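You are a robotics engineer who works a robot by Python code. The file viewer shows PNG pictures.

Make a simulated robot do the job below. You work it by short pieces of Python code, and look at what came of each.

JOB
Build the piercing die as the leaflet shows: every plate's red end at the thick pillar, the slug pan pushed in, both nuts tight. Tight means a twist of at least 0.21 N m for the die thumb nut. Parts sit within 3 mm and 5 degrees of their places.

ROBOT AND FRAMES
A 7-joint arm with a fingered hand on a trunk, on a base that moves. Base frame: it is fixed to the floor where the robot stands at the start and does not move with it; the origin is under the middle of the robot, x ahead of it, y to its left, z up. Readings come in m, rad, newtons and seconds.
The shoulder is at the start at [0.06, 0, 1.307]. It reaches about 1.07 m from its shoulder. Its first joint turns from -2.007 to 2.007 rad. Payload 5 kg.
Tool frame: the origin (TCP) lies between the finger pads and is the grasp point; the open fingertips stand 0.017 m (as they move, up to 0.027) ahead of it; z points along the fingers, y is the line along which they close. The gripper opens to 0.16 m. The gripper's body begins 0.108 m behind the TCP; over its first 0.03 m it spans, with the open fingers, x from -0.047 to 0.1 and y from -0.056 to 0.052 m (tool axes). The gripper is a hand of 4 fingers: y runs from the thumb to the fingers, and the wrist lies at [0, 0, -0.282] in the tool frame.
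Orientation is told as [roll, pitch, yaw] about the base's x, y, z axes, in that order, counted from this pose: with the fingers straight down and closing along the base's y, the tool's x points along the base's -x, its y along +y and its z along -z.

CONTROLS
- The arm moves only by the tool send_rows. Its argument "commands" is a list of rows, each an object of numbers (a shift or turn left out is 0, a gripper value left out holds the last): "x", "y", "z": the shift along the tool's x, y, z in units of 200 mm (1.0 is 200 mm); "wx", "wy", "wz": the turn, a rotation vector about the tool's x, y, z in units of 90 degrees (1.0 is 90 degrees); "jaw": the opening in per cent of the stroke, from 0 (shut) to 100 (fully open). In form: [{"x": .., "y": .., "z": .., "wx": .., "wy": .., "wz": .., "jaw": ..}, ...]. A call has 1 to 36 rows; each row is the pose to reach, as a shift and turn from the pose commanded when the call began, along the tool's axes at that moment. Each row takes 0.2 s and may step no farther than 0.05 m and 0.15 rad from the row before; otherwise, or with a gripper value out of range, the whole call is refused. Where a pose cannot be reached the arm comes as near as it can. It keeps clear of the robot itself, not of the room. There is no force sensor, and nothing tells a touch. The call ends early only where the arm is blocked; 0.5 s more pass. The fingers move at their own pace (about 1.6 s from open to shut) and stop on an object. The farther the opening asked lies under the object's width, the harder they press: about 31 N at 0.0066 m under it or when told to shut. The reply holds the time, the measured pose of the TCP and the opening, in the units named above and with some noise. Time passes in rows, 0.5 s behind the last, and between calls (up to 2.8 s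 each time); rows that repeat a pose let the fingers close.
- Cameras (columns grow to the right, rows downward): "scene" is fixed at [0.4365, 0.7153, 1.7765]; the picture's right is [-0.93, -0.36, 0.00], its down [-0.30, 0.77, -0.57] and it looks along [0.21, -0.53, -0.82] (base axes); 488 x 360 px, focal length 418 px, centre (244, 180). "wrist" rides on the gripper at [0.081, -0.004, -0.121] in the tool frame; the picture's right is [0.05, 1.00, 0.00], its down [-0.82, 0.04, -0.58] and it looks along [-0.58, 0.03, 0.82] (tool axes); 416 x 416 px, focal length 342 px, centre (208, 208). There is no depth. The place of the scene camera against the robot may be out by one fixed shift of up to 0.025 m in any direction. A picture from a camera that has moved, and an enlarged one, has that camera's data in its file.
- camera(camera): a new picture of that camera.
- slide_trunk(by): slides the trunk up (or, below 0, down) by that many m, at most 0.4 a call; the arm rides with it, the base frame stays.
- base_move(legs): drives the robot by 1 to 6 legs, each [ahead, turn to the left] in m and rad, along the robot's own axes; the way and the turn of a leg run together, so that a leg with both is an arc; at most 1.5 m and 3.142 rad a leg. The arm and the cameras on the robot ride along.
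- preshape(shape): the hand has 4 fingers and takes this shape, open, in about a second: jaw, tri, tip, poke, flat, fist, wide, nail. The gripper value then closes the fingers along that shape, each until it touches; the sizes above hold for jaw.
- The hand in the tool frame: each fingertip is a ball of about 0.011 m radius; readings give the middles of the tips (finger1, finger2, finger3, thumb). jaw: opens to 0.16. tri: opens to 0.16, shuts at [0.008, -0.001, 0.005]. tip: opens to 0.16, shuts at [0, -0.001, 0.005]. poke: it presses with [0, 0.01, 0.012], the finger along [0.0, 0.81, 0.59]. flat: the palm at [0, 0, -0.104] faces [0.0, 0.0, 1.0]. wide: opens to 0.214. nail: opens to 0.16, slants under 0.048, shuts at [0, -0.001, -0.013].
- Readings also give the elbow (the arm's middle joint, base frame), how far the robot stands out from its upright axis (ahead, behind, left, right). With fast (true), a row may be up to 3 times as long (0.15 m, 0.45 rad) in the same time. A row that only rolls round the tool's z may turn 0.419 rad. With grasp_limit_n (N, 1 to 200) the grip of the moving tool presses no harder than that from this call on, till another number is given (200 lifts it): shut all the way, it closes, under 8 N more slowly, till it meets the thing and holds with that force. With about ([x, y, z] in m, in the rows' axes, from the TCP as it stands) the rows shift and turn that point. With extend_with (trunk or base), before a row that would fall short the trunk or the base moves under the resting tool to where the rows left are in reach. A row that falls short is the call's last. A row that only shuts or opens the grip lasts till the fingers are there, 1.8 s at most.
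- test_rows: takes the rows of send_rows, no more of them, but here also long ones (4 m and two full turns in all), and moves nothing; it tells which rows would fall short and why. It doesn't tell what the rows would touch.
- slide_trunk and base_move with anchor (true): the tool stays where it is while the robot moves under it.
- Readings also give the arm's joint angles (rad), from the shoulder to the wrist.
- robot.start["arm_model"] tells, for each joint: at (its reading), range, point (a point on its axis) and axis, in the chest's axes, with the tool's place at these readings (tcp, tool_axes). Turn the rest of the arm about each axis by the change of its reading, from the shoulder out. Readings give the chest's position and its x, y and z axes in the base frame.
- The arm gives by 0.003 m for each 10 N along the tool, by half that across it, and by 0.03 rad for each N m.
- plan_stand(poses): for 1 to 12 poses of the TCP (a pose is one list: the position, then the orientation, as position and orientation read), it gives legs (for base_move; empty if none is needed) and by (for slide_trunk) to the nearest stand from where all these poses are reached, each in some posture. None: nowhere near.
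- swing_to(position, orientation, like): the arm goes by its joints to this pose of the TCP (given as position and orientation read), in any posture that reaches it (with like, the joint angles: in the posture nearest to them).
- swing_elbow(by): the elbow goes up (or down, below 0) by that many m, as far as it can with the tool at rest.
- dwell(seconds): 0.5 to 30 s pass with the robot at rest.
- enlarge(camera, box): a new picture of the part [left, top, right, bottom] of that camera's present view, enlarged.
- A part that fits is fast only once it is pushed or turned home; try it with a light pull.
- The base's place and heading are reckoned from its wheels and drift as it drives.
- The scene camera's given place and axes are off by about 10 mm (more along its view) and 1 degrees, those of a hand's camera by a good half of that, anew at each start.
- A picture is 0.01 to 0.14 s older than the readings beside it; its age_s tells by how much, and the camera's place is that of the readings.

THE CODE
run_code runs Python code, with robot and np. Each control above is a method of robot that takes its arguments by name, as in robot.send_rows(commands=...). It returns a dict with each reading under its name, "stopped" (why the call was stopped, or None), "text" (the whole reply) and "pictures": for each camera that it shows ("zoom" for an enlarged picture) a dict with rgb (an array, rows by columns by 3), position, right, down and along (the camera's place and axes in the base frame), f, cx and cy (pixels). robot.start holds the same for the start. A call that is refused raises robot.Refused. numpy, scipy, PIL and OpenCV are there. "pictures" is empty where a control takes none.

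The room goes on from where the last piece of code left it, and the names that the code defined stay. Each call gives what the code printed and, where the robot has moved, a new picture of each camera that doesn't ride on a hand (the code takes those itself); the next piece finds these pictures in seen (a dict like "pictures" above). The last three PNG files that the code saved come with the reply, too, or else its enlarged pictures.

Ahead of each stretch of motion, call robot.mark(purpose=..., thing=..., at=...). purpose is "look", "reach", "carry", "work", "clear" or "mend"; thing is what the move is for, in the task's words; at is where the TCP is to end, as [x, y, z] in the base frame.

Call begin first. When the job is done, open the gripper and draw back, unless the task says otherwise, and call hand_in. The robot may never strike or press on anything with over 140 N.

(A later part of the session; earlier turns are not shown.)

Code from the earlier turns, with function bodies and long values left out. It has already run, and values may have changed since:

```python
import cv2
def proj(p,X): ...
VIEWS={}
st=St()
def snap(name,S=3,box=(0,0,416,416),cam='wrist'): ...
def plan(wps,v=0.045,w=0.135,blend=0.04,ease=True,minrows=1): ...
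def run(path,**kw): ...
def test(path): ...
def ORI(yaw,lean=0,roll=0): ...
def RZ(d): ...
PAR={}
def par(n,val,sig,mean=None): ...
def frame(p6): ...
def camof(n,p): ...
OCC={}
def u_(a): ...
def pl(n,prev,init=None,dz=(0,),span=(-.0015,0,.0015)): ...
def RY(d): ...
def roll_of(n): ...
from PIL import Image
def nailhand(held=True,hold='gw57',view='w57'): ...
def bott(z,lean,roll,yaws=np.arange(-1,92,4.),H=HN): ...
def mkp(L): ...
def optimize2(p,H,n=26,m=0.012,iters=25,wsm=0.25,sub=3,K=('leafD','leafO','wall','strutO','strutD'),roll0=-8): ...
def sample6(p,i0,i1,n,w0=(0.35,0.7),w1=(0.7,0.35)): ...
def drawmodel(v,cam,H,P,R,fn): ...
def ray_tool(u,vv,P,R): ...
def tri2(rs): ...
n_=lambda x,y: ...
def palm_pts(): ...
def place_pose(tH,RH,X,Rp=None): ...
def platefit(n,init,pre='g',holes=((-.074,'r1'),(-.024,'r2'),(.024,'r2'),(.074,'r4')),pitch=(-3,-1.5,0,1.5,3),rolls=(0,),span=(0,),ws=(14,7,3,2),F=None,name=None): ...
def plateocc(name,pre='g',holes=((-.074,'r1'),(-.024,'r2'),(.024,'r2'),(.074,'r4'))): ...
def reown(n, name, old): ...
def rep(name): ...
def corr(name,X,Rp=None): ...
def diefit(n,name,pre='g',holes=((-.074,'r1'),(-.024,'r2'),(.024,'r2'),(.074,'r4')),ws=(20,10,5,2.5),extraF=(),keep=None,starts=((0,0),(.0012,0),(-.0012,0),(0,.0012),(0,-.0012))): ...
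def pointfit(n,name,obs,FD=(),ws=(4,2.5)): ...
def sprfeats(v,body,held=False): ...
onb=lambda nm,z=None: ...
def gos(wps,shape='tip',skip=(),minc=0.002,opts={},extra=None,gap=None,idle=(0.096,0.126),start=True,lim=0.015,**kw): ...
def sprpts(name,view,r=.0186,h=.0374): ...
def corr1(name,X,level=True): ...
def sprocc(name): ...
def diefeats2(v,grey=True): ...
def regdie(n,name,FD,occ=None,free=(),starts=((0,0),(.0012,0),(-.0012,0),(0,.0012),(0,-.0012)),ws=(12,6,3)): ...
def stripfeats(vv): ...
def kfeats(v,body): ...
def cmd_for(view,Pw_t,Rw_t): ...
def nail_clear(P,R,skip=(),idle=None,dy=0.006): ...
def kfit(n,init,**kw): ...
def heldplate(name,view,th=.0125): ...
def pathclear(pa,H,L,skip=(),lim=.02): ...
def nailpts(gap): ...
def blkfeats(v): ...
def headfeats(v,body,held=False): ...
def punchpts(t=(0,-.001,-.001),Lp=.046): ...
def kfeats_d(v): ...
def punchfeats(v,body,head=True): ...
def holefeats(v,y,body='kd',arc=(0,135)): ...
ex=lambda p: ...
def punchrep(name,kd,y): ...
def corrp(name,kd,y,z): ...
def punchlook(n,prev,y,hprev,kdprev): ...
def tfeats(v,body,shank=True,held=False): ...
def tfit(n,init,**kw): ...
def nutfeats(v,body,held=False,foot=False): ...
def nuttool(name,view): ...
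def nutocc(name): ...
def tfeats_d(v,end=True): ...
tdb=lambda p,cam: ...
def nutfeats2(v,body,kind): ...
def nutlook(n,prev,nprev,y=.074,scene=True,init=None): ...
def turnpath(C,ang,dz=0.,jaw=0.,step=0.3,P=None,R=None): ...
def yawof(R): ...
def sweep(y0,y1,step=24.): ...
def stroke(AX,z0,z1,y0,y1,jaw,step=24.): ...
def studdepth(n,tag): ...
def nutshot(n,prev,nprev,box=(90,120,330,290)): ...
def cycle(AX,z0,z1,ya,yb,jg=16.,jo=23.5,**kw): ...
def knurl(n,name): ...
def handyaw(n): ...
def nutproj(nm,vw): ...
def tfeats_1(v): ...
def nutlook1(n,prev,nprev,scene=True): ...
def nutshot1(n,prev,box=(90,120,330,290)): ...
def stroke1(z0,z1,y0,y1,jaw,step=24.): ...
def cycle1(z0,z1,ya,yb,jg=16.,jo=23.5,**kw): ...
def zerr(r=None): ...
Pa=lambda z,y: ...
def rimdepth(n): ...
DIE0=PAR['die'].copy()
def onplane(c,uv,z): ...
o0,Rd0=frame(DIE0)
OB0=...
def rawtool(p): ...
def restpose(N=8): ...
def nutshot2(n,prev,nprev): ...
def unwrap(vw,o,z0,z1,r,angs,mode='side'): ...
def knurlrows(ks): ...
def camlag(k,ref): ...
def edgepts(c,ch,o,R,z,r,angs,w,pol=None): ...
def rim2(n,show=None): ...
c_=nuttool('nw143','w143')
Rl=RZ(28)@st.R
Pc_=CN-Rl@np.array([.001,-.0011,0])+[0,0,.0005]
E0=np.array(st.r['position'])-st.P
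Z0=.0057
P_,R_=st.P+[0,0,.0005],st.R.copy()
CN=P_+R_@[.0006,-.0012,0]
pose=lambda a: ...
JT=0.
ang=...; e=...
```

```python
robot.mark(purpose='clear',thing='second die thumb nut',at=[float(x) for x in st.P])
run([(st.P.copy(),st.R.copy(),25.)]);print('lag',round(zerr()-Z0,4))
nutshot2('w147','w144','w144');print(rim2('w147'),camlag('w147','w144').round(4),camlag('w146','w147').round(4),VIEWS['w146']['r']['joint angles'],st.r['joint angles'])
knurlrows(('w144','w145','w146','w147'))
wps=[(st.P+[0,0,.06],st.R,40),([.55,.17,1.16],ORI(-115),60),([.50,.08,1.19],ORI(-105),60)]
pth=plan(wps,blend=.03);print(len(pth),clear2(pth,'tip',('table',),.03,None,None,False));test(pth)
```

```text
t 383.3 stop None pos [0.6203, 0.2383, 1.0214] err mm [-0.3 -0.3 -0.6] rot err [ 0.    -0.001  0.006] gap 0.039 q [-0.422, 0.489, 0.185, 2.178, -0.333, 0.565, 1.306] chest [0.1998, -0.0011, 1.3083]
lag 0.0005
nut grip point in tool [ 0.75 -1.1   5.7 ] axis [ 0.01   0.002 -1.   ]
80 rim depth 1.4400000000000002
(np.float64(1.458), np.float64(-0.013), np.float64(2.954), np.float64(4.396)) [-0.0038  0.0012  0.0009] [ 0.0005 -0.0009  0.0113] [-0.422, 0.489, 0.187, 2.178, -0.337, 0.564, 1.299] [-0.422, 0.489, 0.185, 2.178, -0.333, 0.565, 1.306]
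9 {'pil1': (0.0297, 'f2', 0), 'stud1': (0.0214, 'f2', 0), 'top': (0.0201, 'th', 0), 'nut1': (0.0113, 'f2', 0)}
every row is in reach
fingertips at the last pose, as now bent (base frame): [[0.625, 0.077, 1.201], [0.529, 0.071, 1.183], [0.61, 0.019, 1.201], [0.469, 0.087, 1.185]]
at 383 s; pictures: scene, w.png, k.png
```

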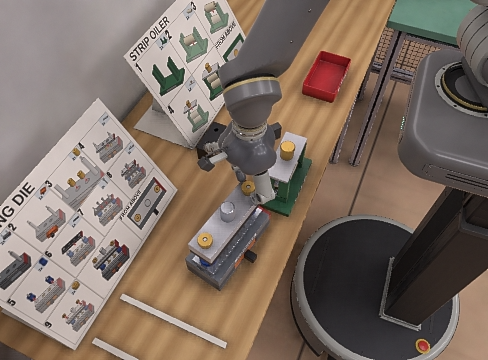

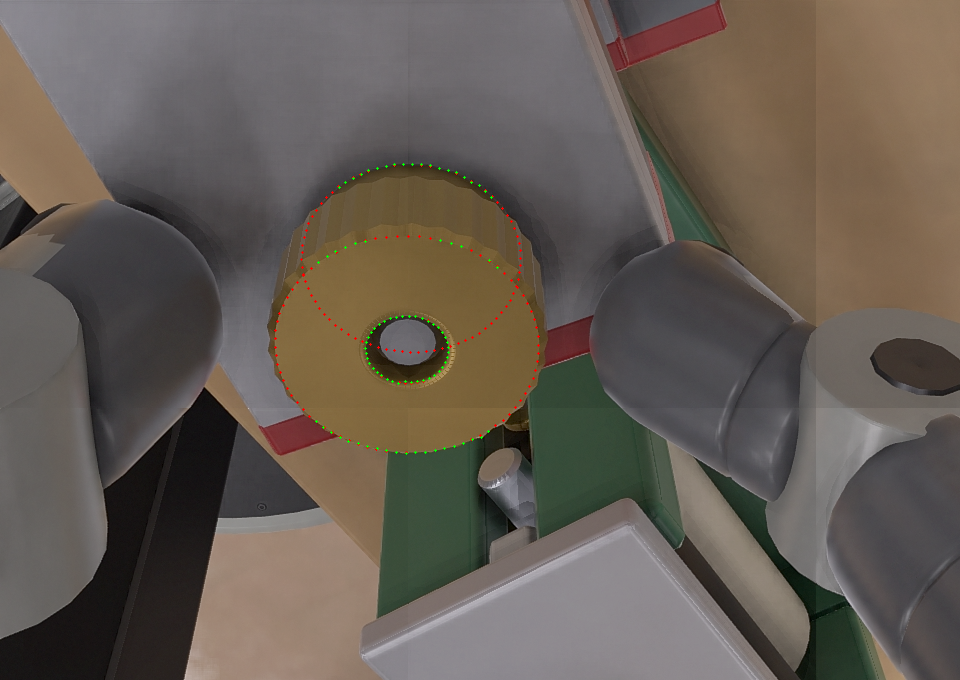

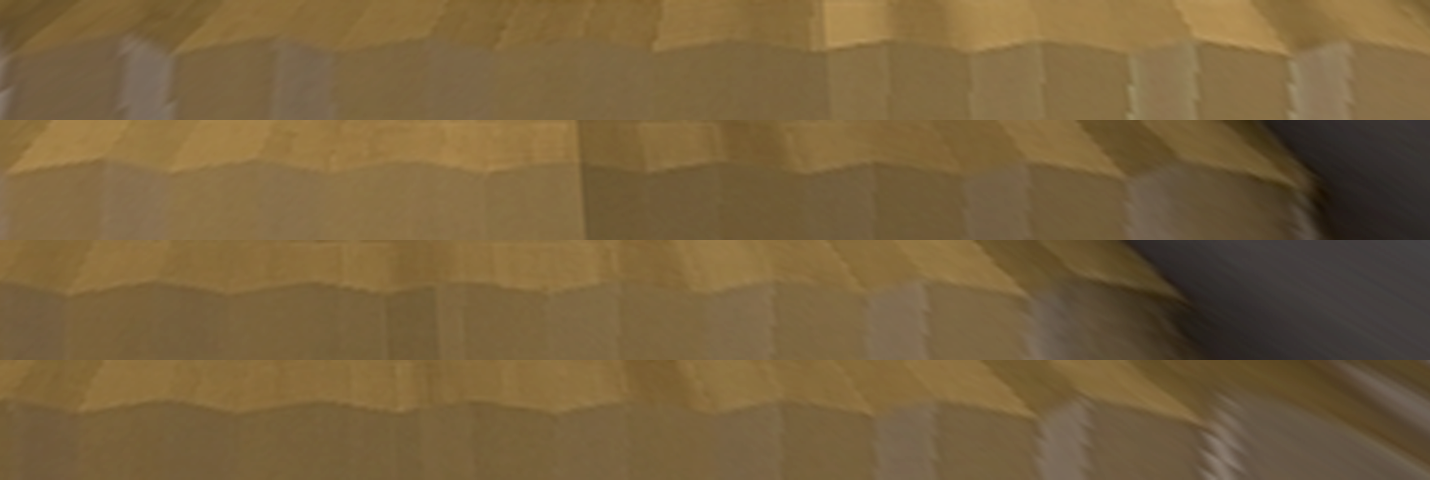

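```python
robot.mark(purpose='clear',thing='piercing die',at=[.50,.08,1.19])
run(pth)
s=snap('s148',S=6,box=(170,150,290,300),cam='scene');s['shot']='s148';par('own_s148',PAR['own_s103'].copy(),1e-5);OCC['s148']={}
Image.fromarray(s['rgb']).resize((1080,1350),Image.LANCZOS).save('s.png')
l=snap('s148l',S=6,box=(0,95,180,352),cam='scene');Image.fromarray(l['rgb']).save('a.png')
p0=robot.start['pictures']['scene']['rgb'];p1=robot.camera(camera='scene')['pictures']['scene']['rgb']
Image.fromarray(np.concatenate([cv2.resize(p,None,fx=1.8,fy=1.8,interpolation=cv2.INTER_CUBIC) for p in(p0,p1)],1)).save('k.png')
```

```text
t 386.3 stop None pos [0.5003, 0.0775, 1.1884] err mm [ 0.3 -2.5 -1.6] rot err [-0.001 -0.002  0.003] gap 0.095 q [-0.192, -0.3, 0.106, 2.56, -0.234, 1.026, 0.251] chest [0.1998, -0.0012, 1.3083]
at 386 s; pictures: scene, s.png, a.png, k.png
```

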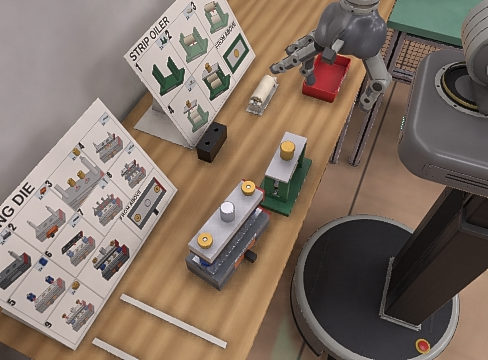

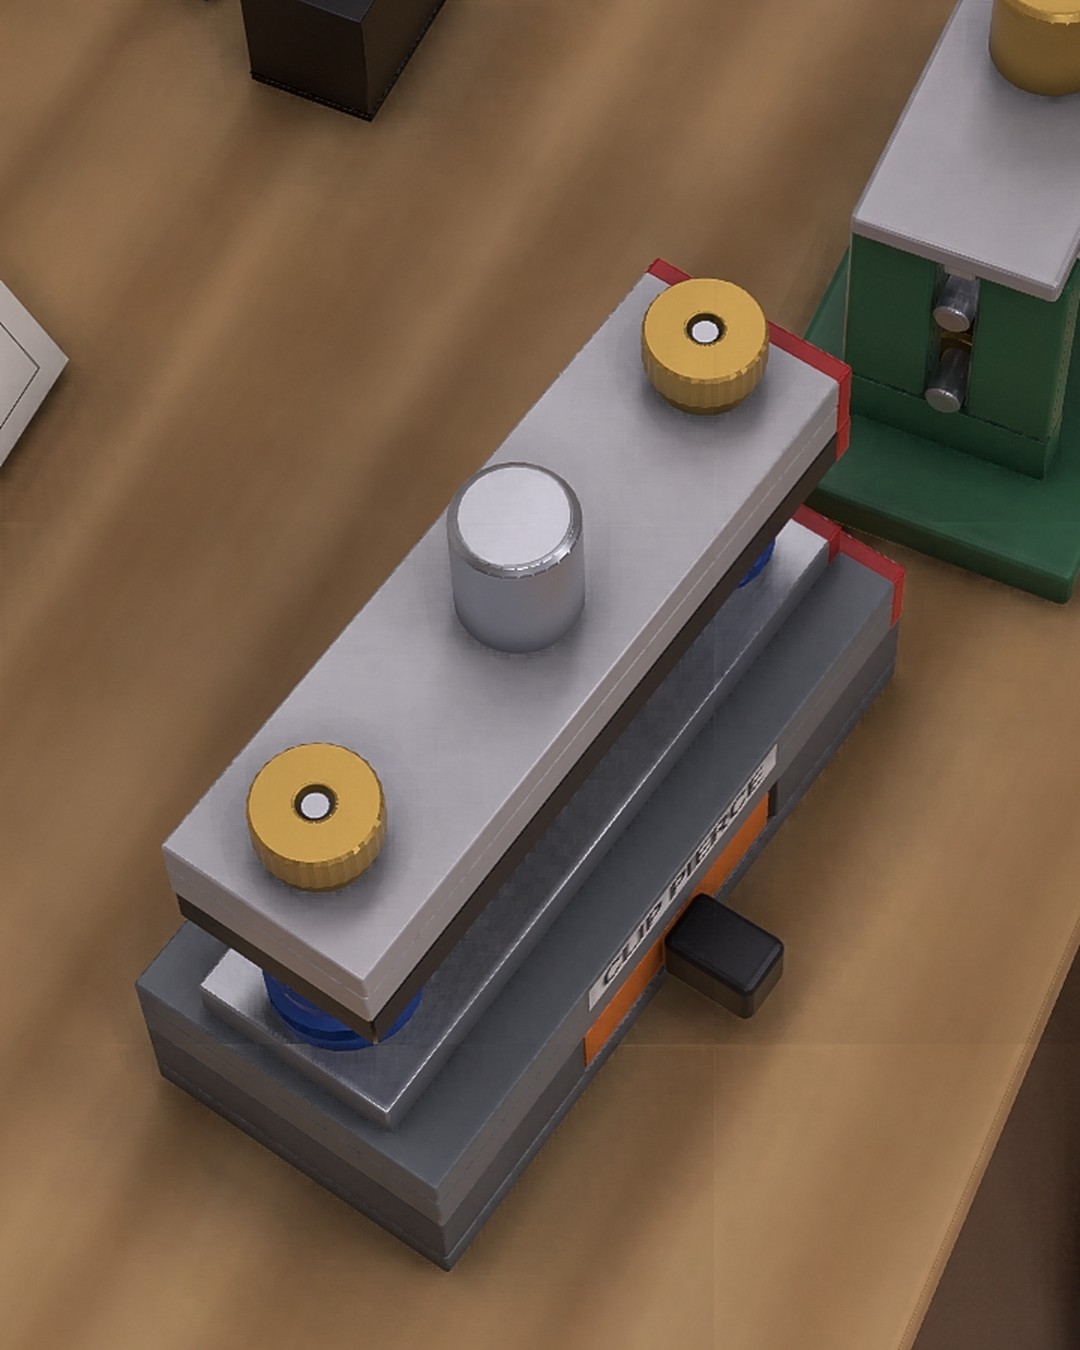

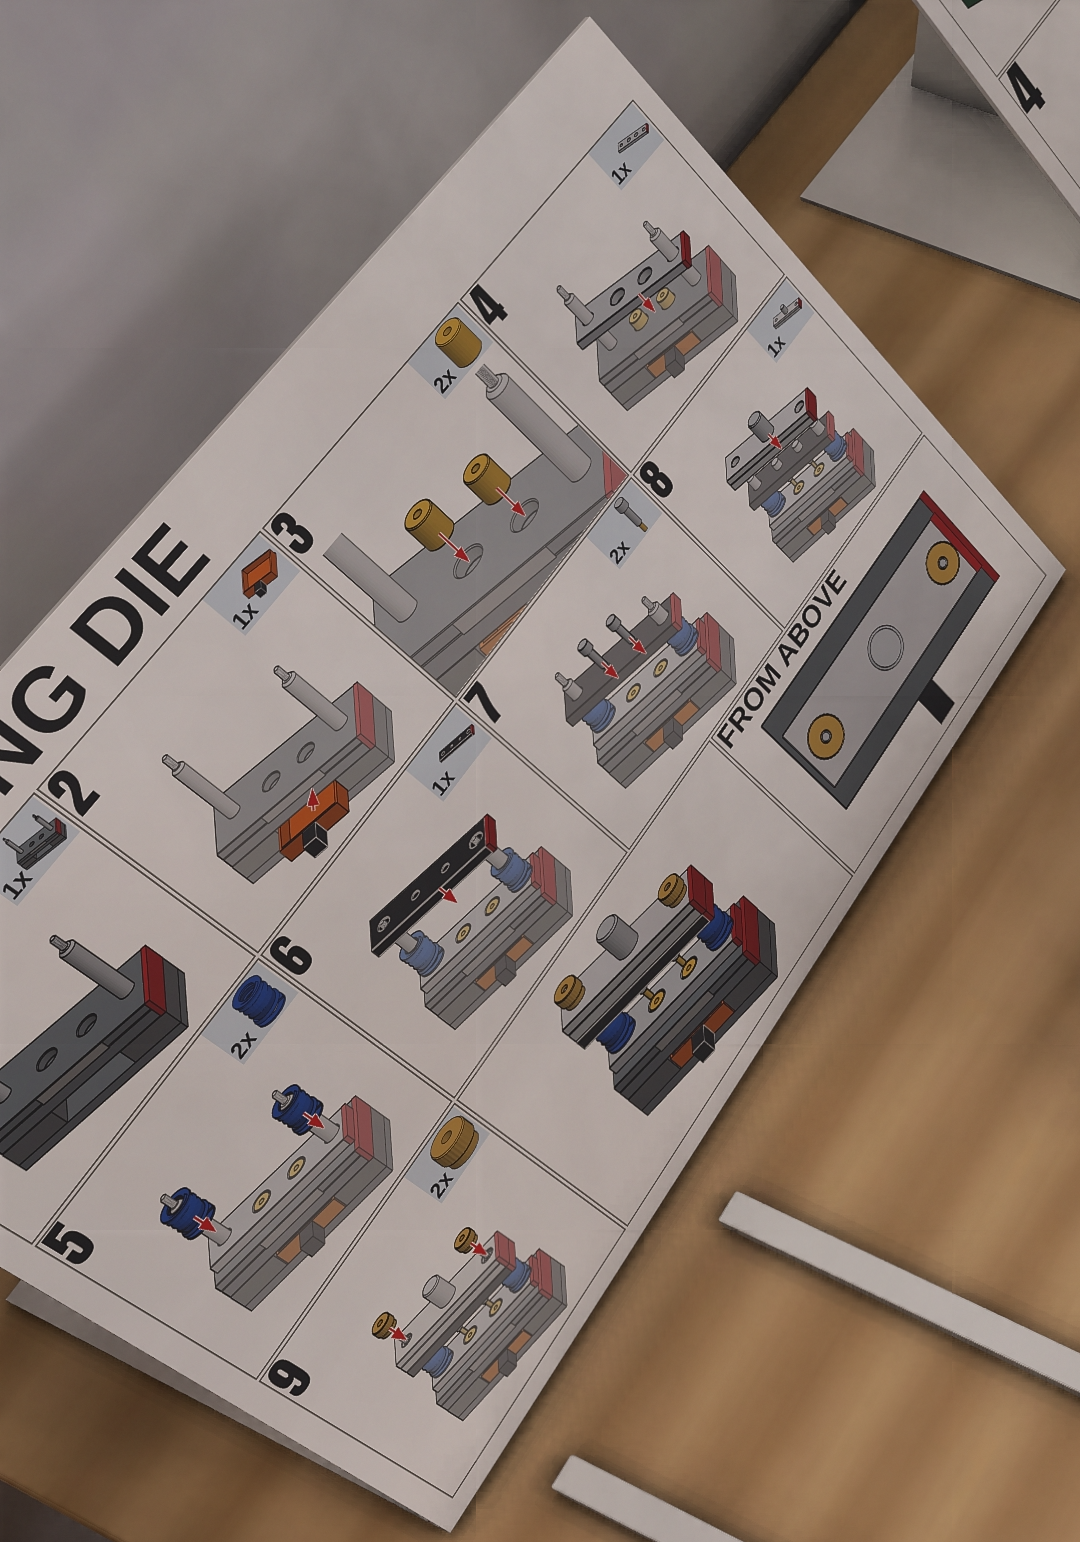

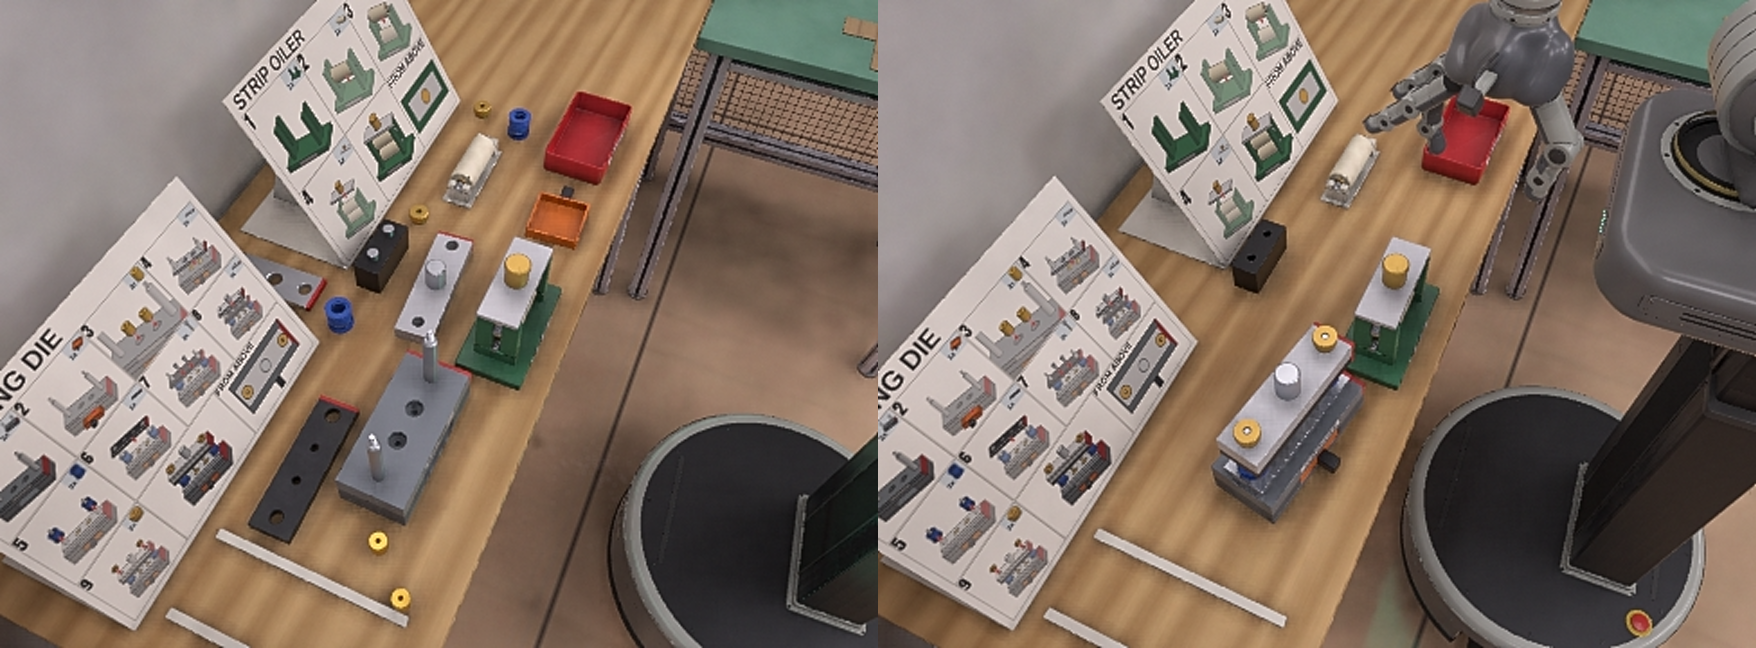

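```python
def rect(vw,die,z,xr=(-.085,-.03),yr=(-.05,.05),res=.0001):
    o,R=frame(die);xs=np.arange(*xr,res);ys=np.arange(*yr,res);X=o+xs[:,None,None]*R[:,0]+ys[None,:,None]*R[:,1]+z*R[:,2]
    c=camof(vw,PAR);uv=proj(c,X.reshape(-1,3)).reshape(X.shape[:-1]+(2,)).astype(np.float32)-.5;return cv2.remap(c['rgb'],uv[...,0],uv[...,1],cv2.INTER_CUBIC)
# top of the pan's handle in the die's frame, from the old map
zs=np.arange(-.055,0,.0005);d=[OB0['handle']((o0+Rd0@[-.06,0,z])[None])[0] for z in zs];zt=zs[np.array(d)<=0].max() if min(d)<=0 else -.028;print('handle top',zt)
ims=[]
for vw,die in (('s103',DIE0),('s148',PAR['die'])):
    im=rect(vw,die,zt).copy()
    for x in range(0,550,50): im[x,::6]=(0,255,0)
    ims.append(im)
Image.fromarray((255*(np.concatenate(ims,0)/255.)**.7).astype(np.uint8)).save('k.png')
```

```text
handle top -0.026999999999999975
at 386 s; pictures: k.png
```

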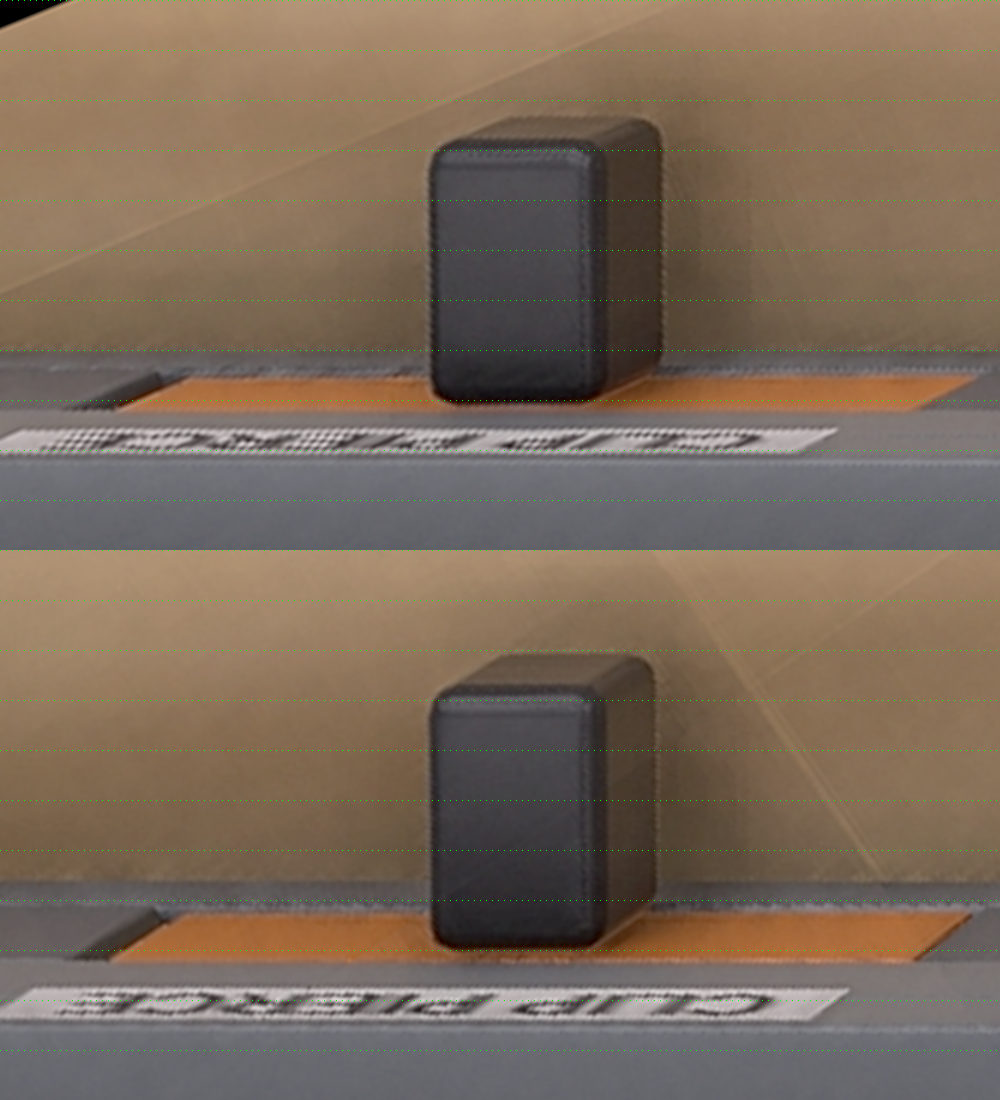

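Request:
hand_in()

```text
Handed in.
```

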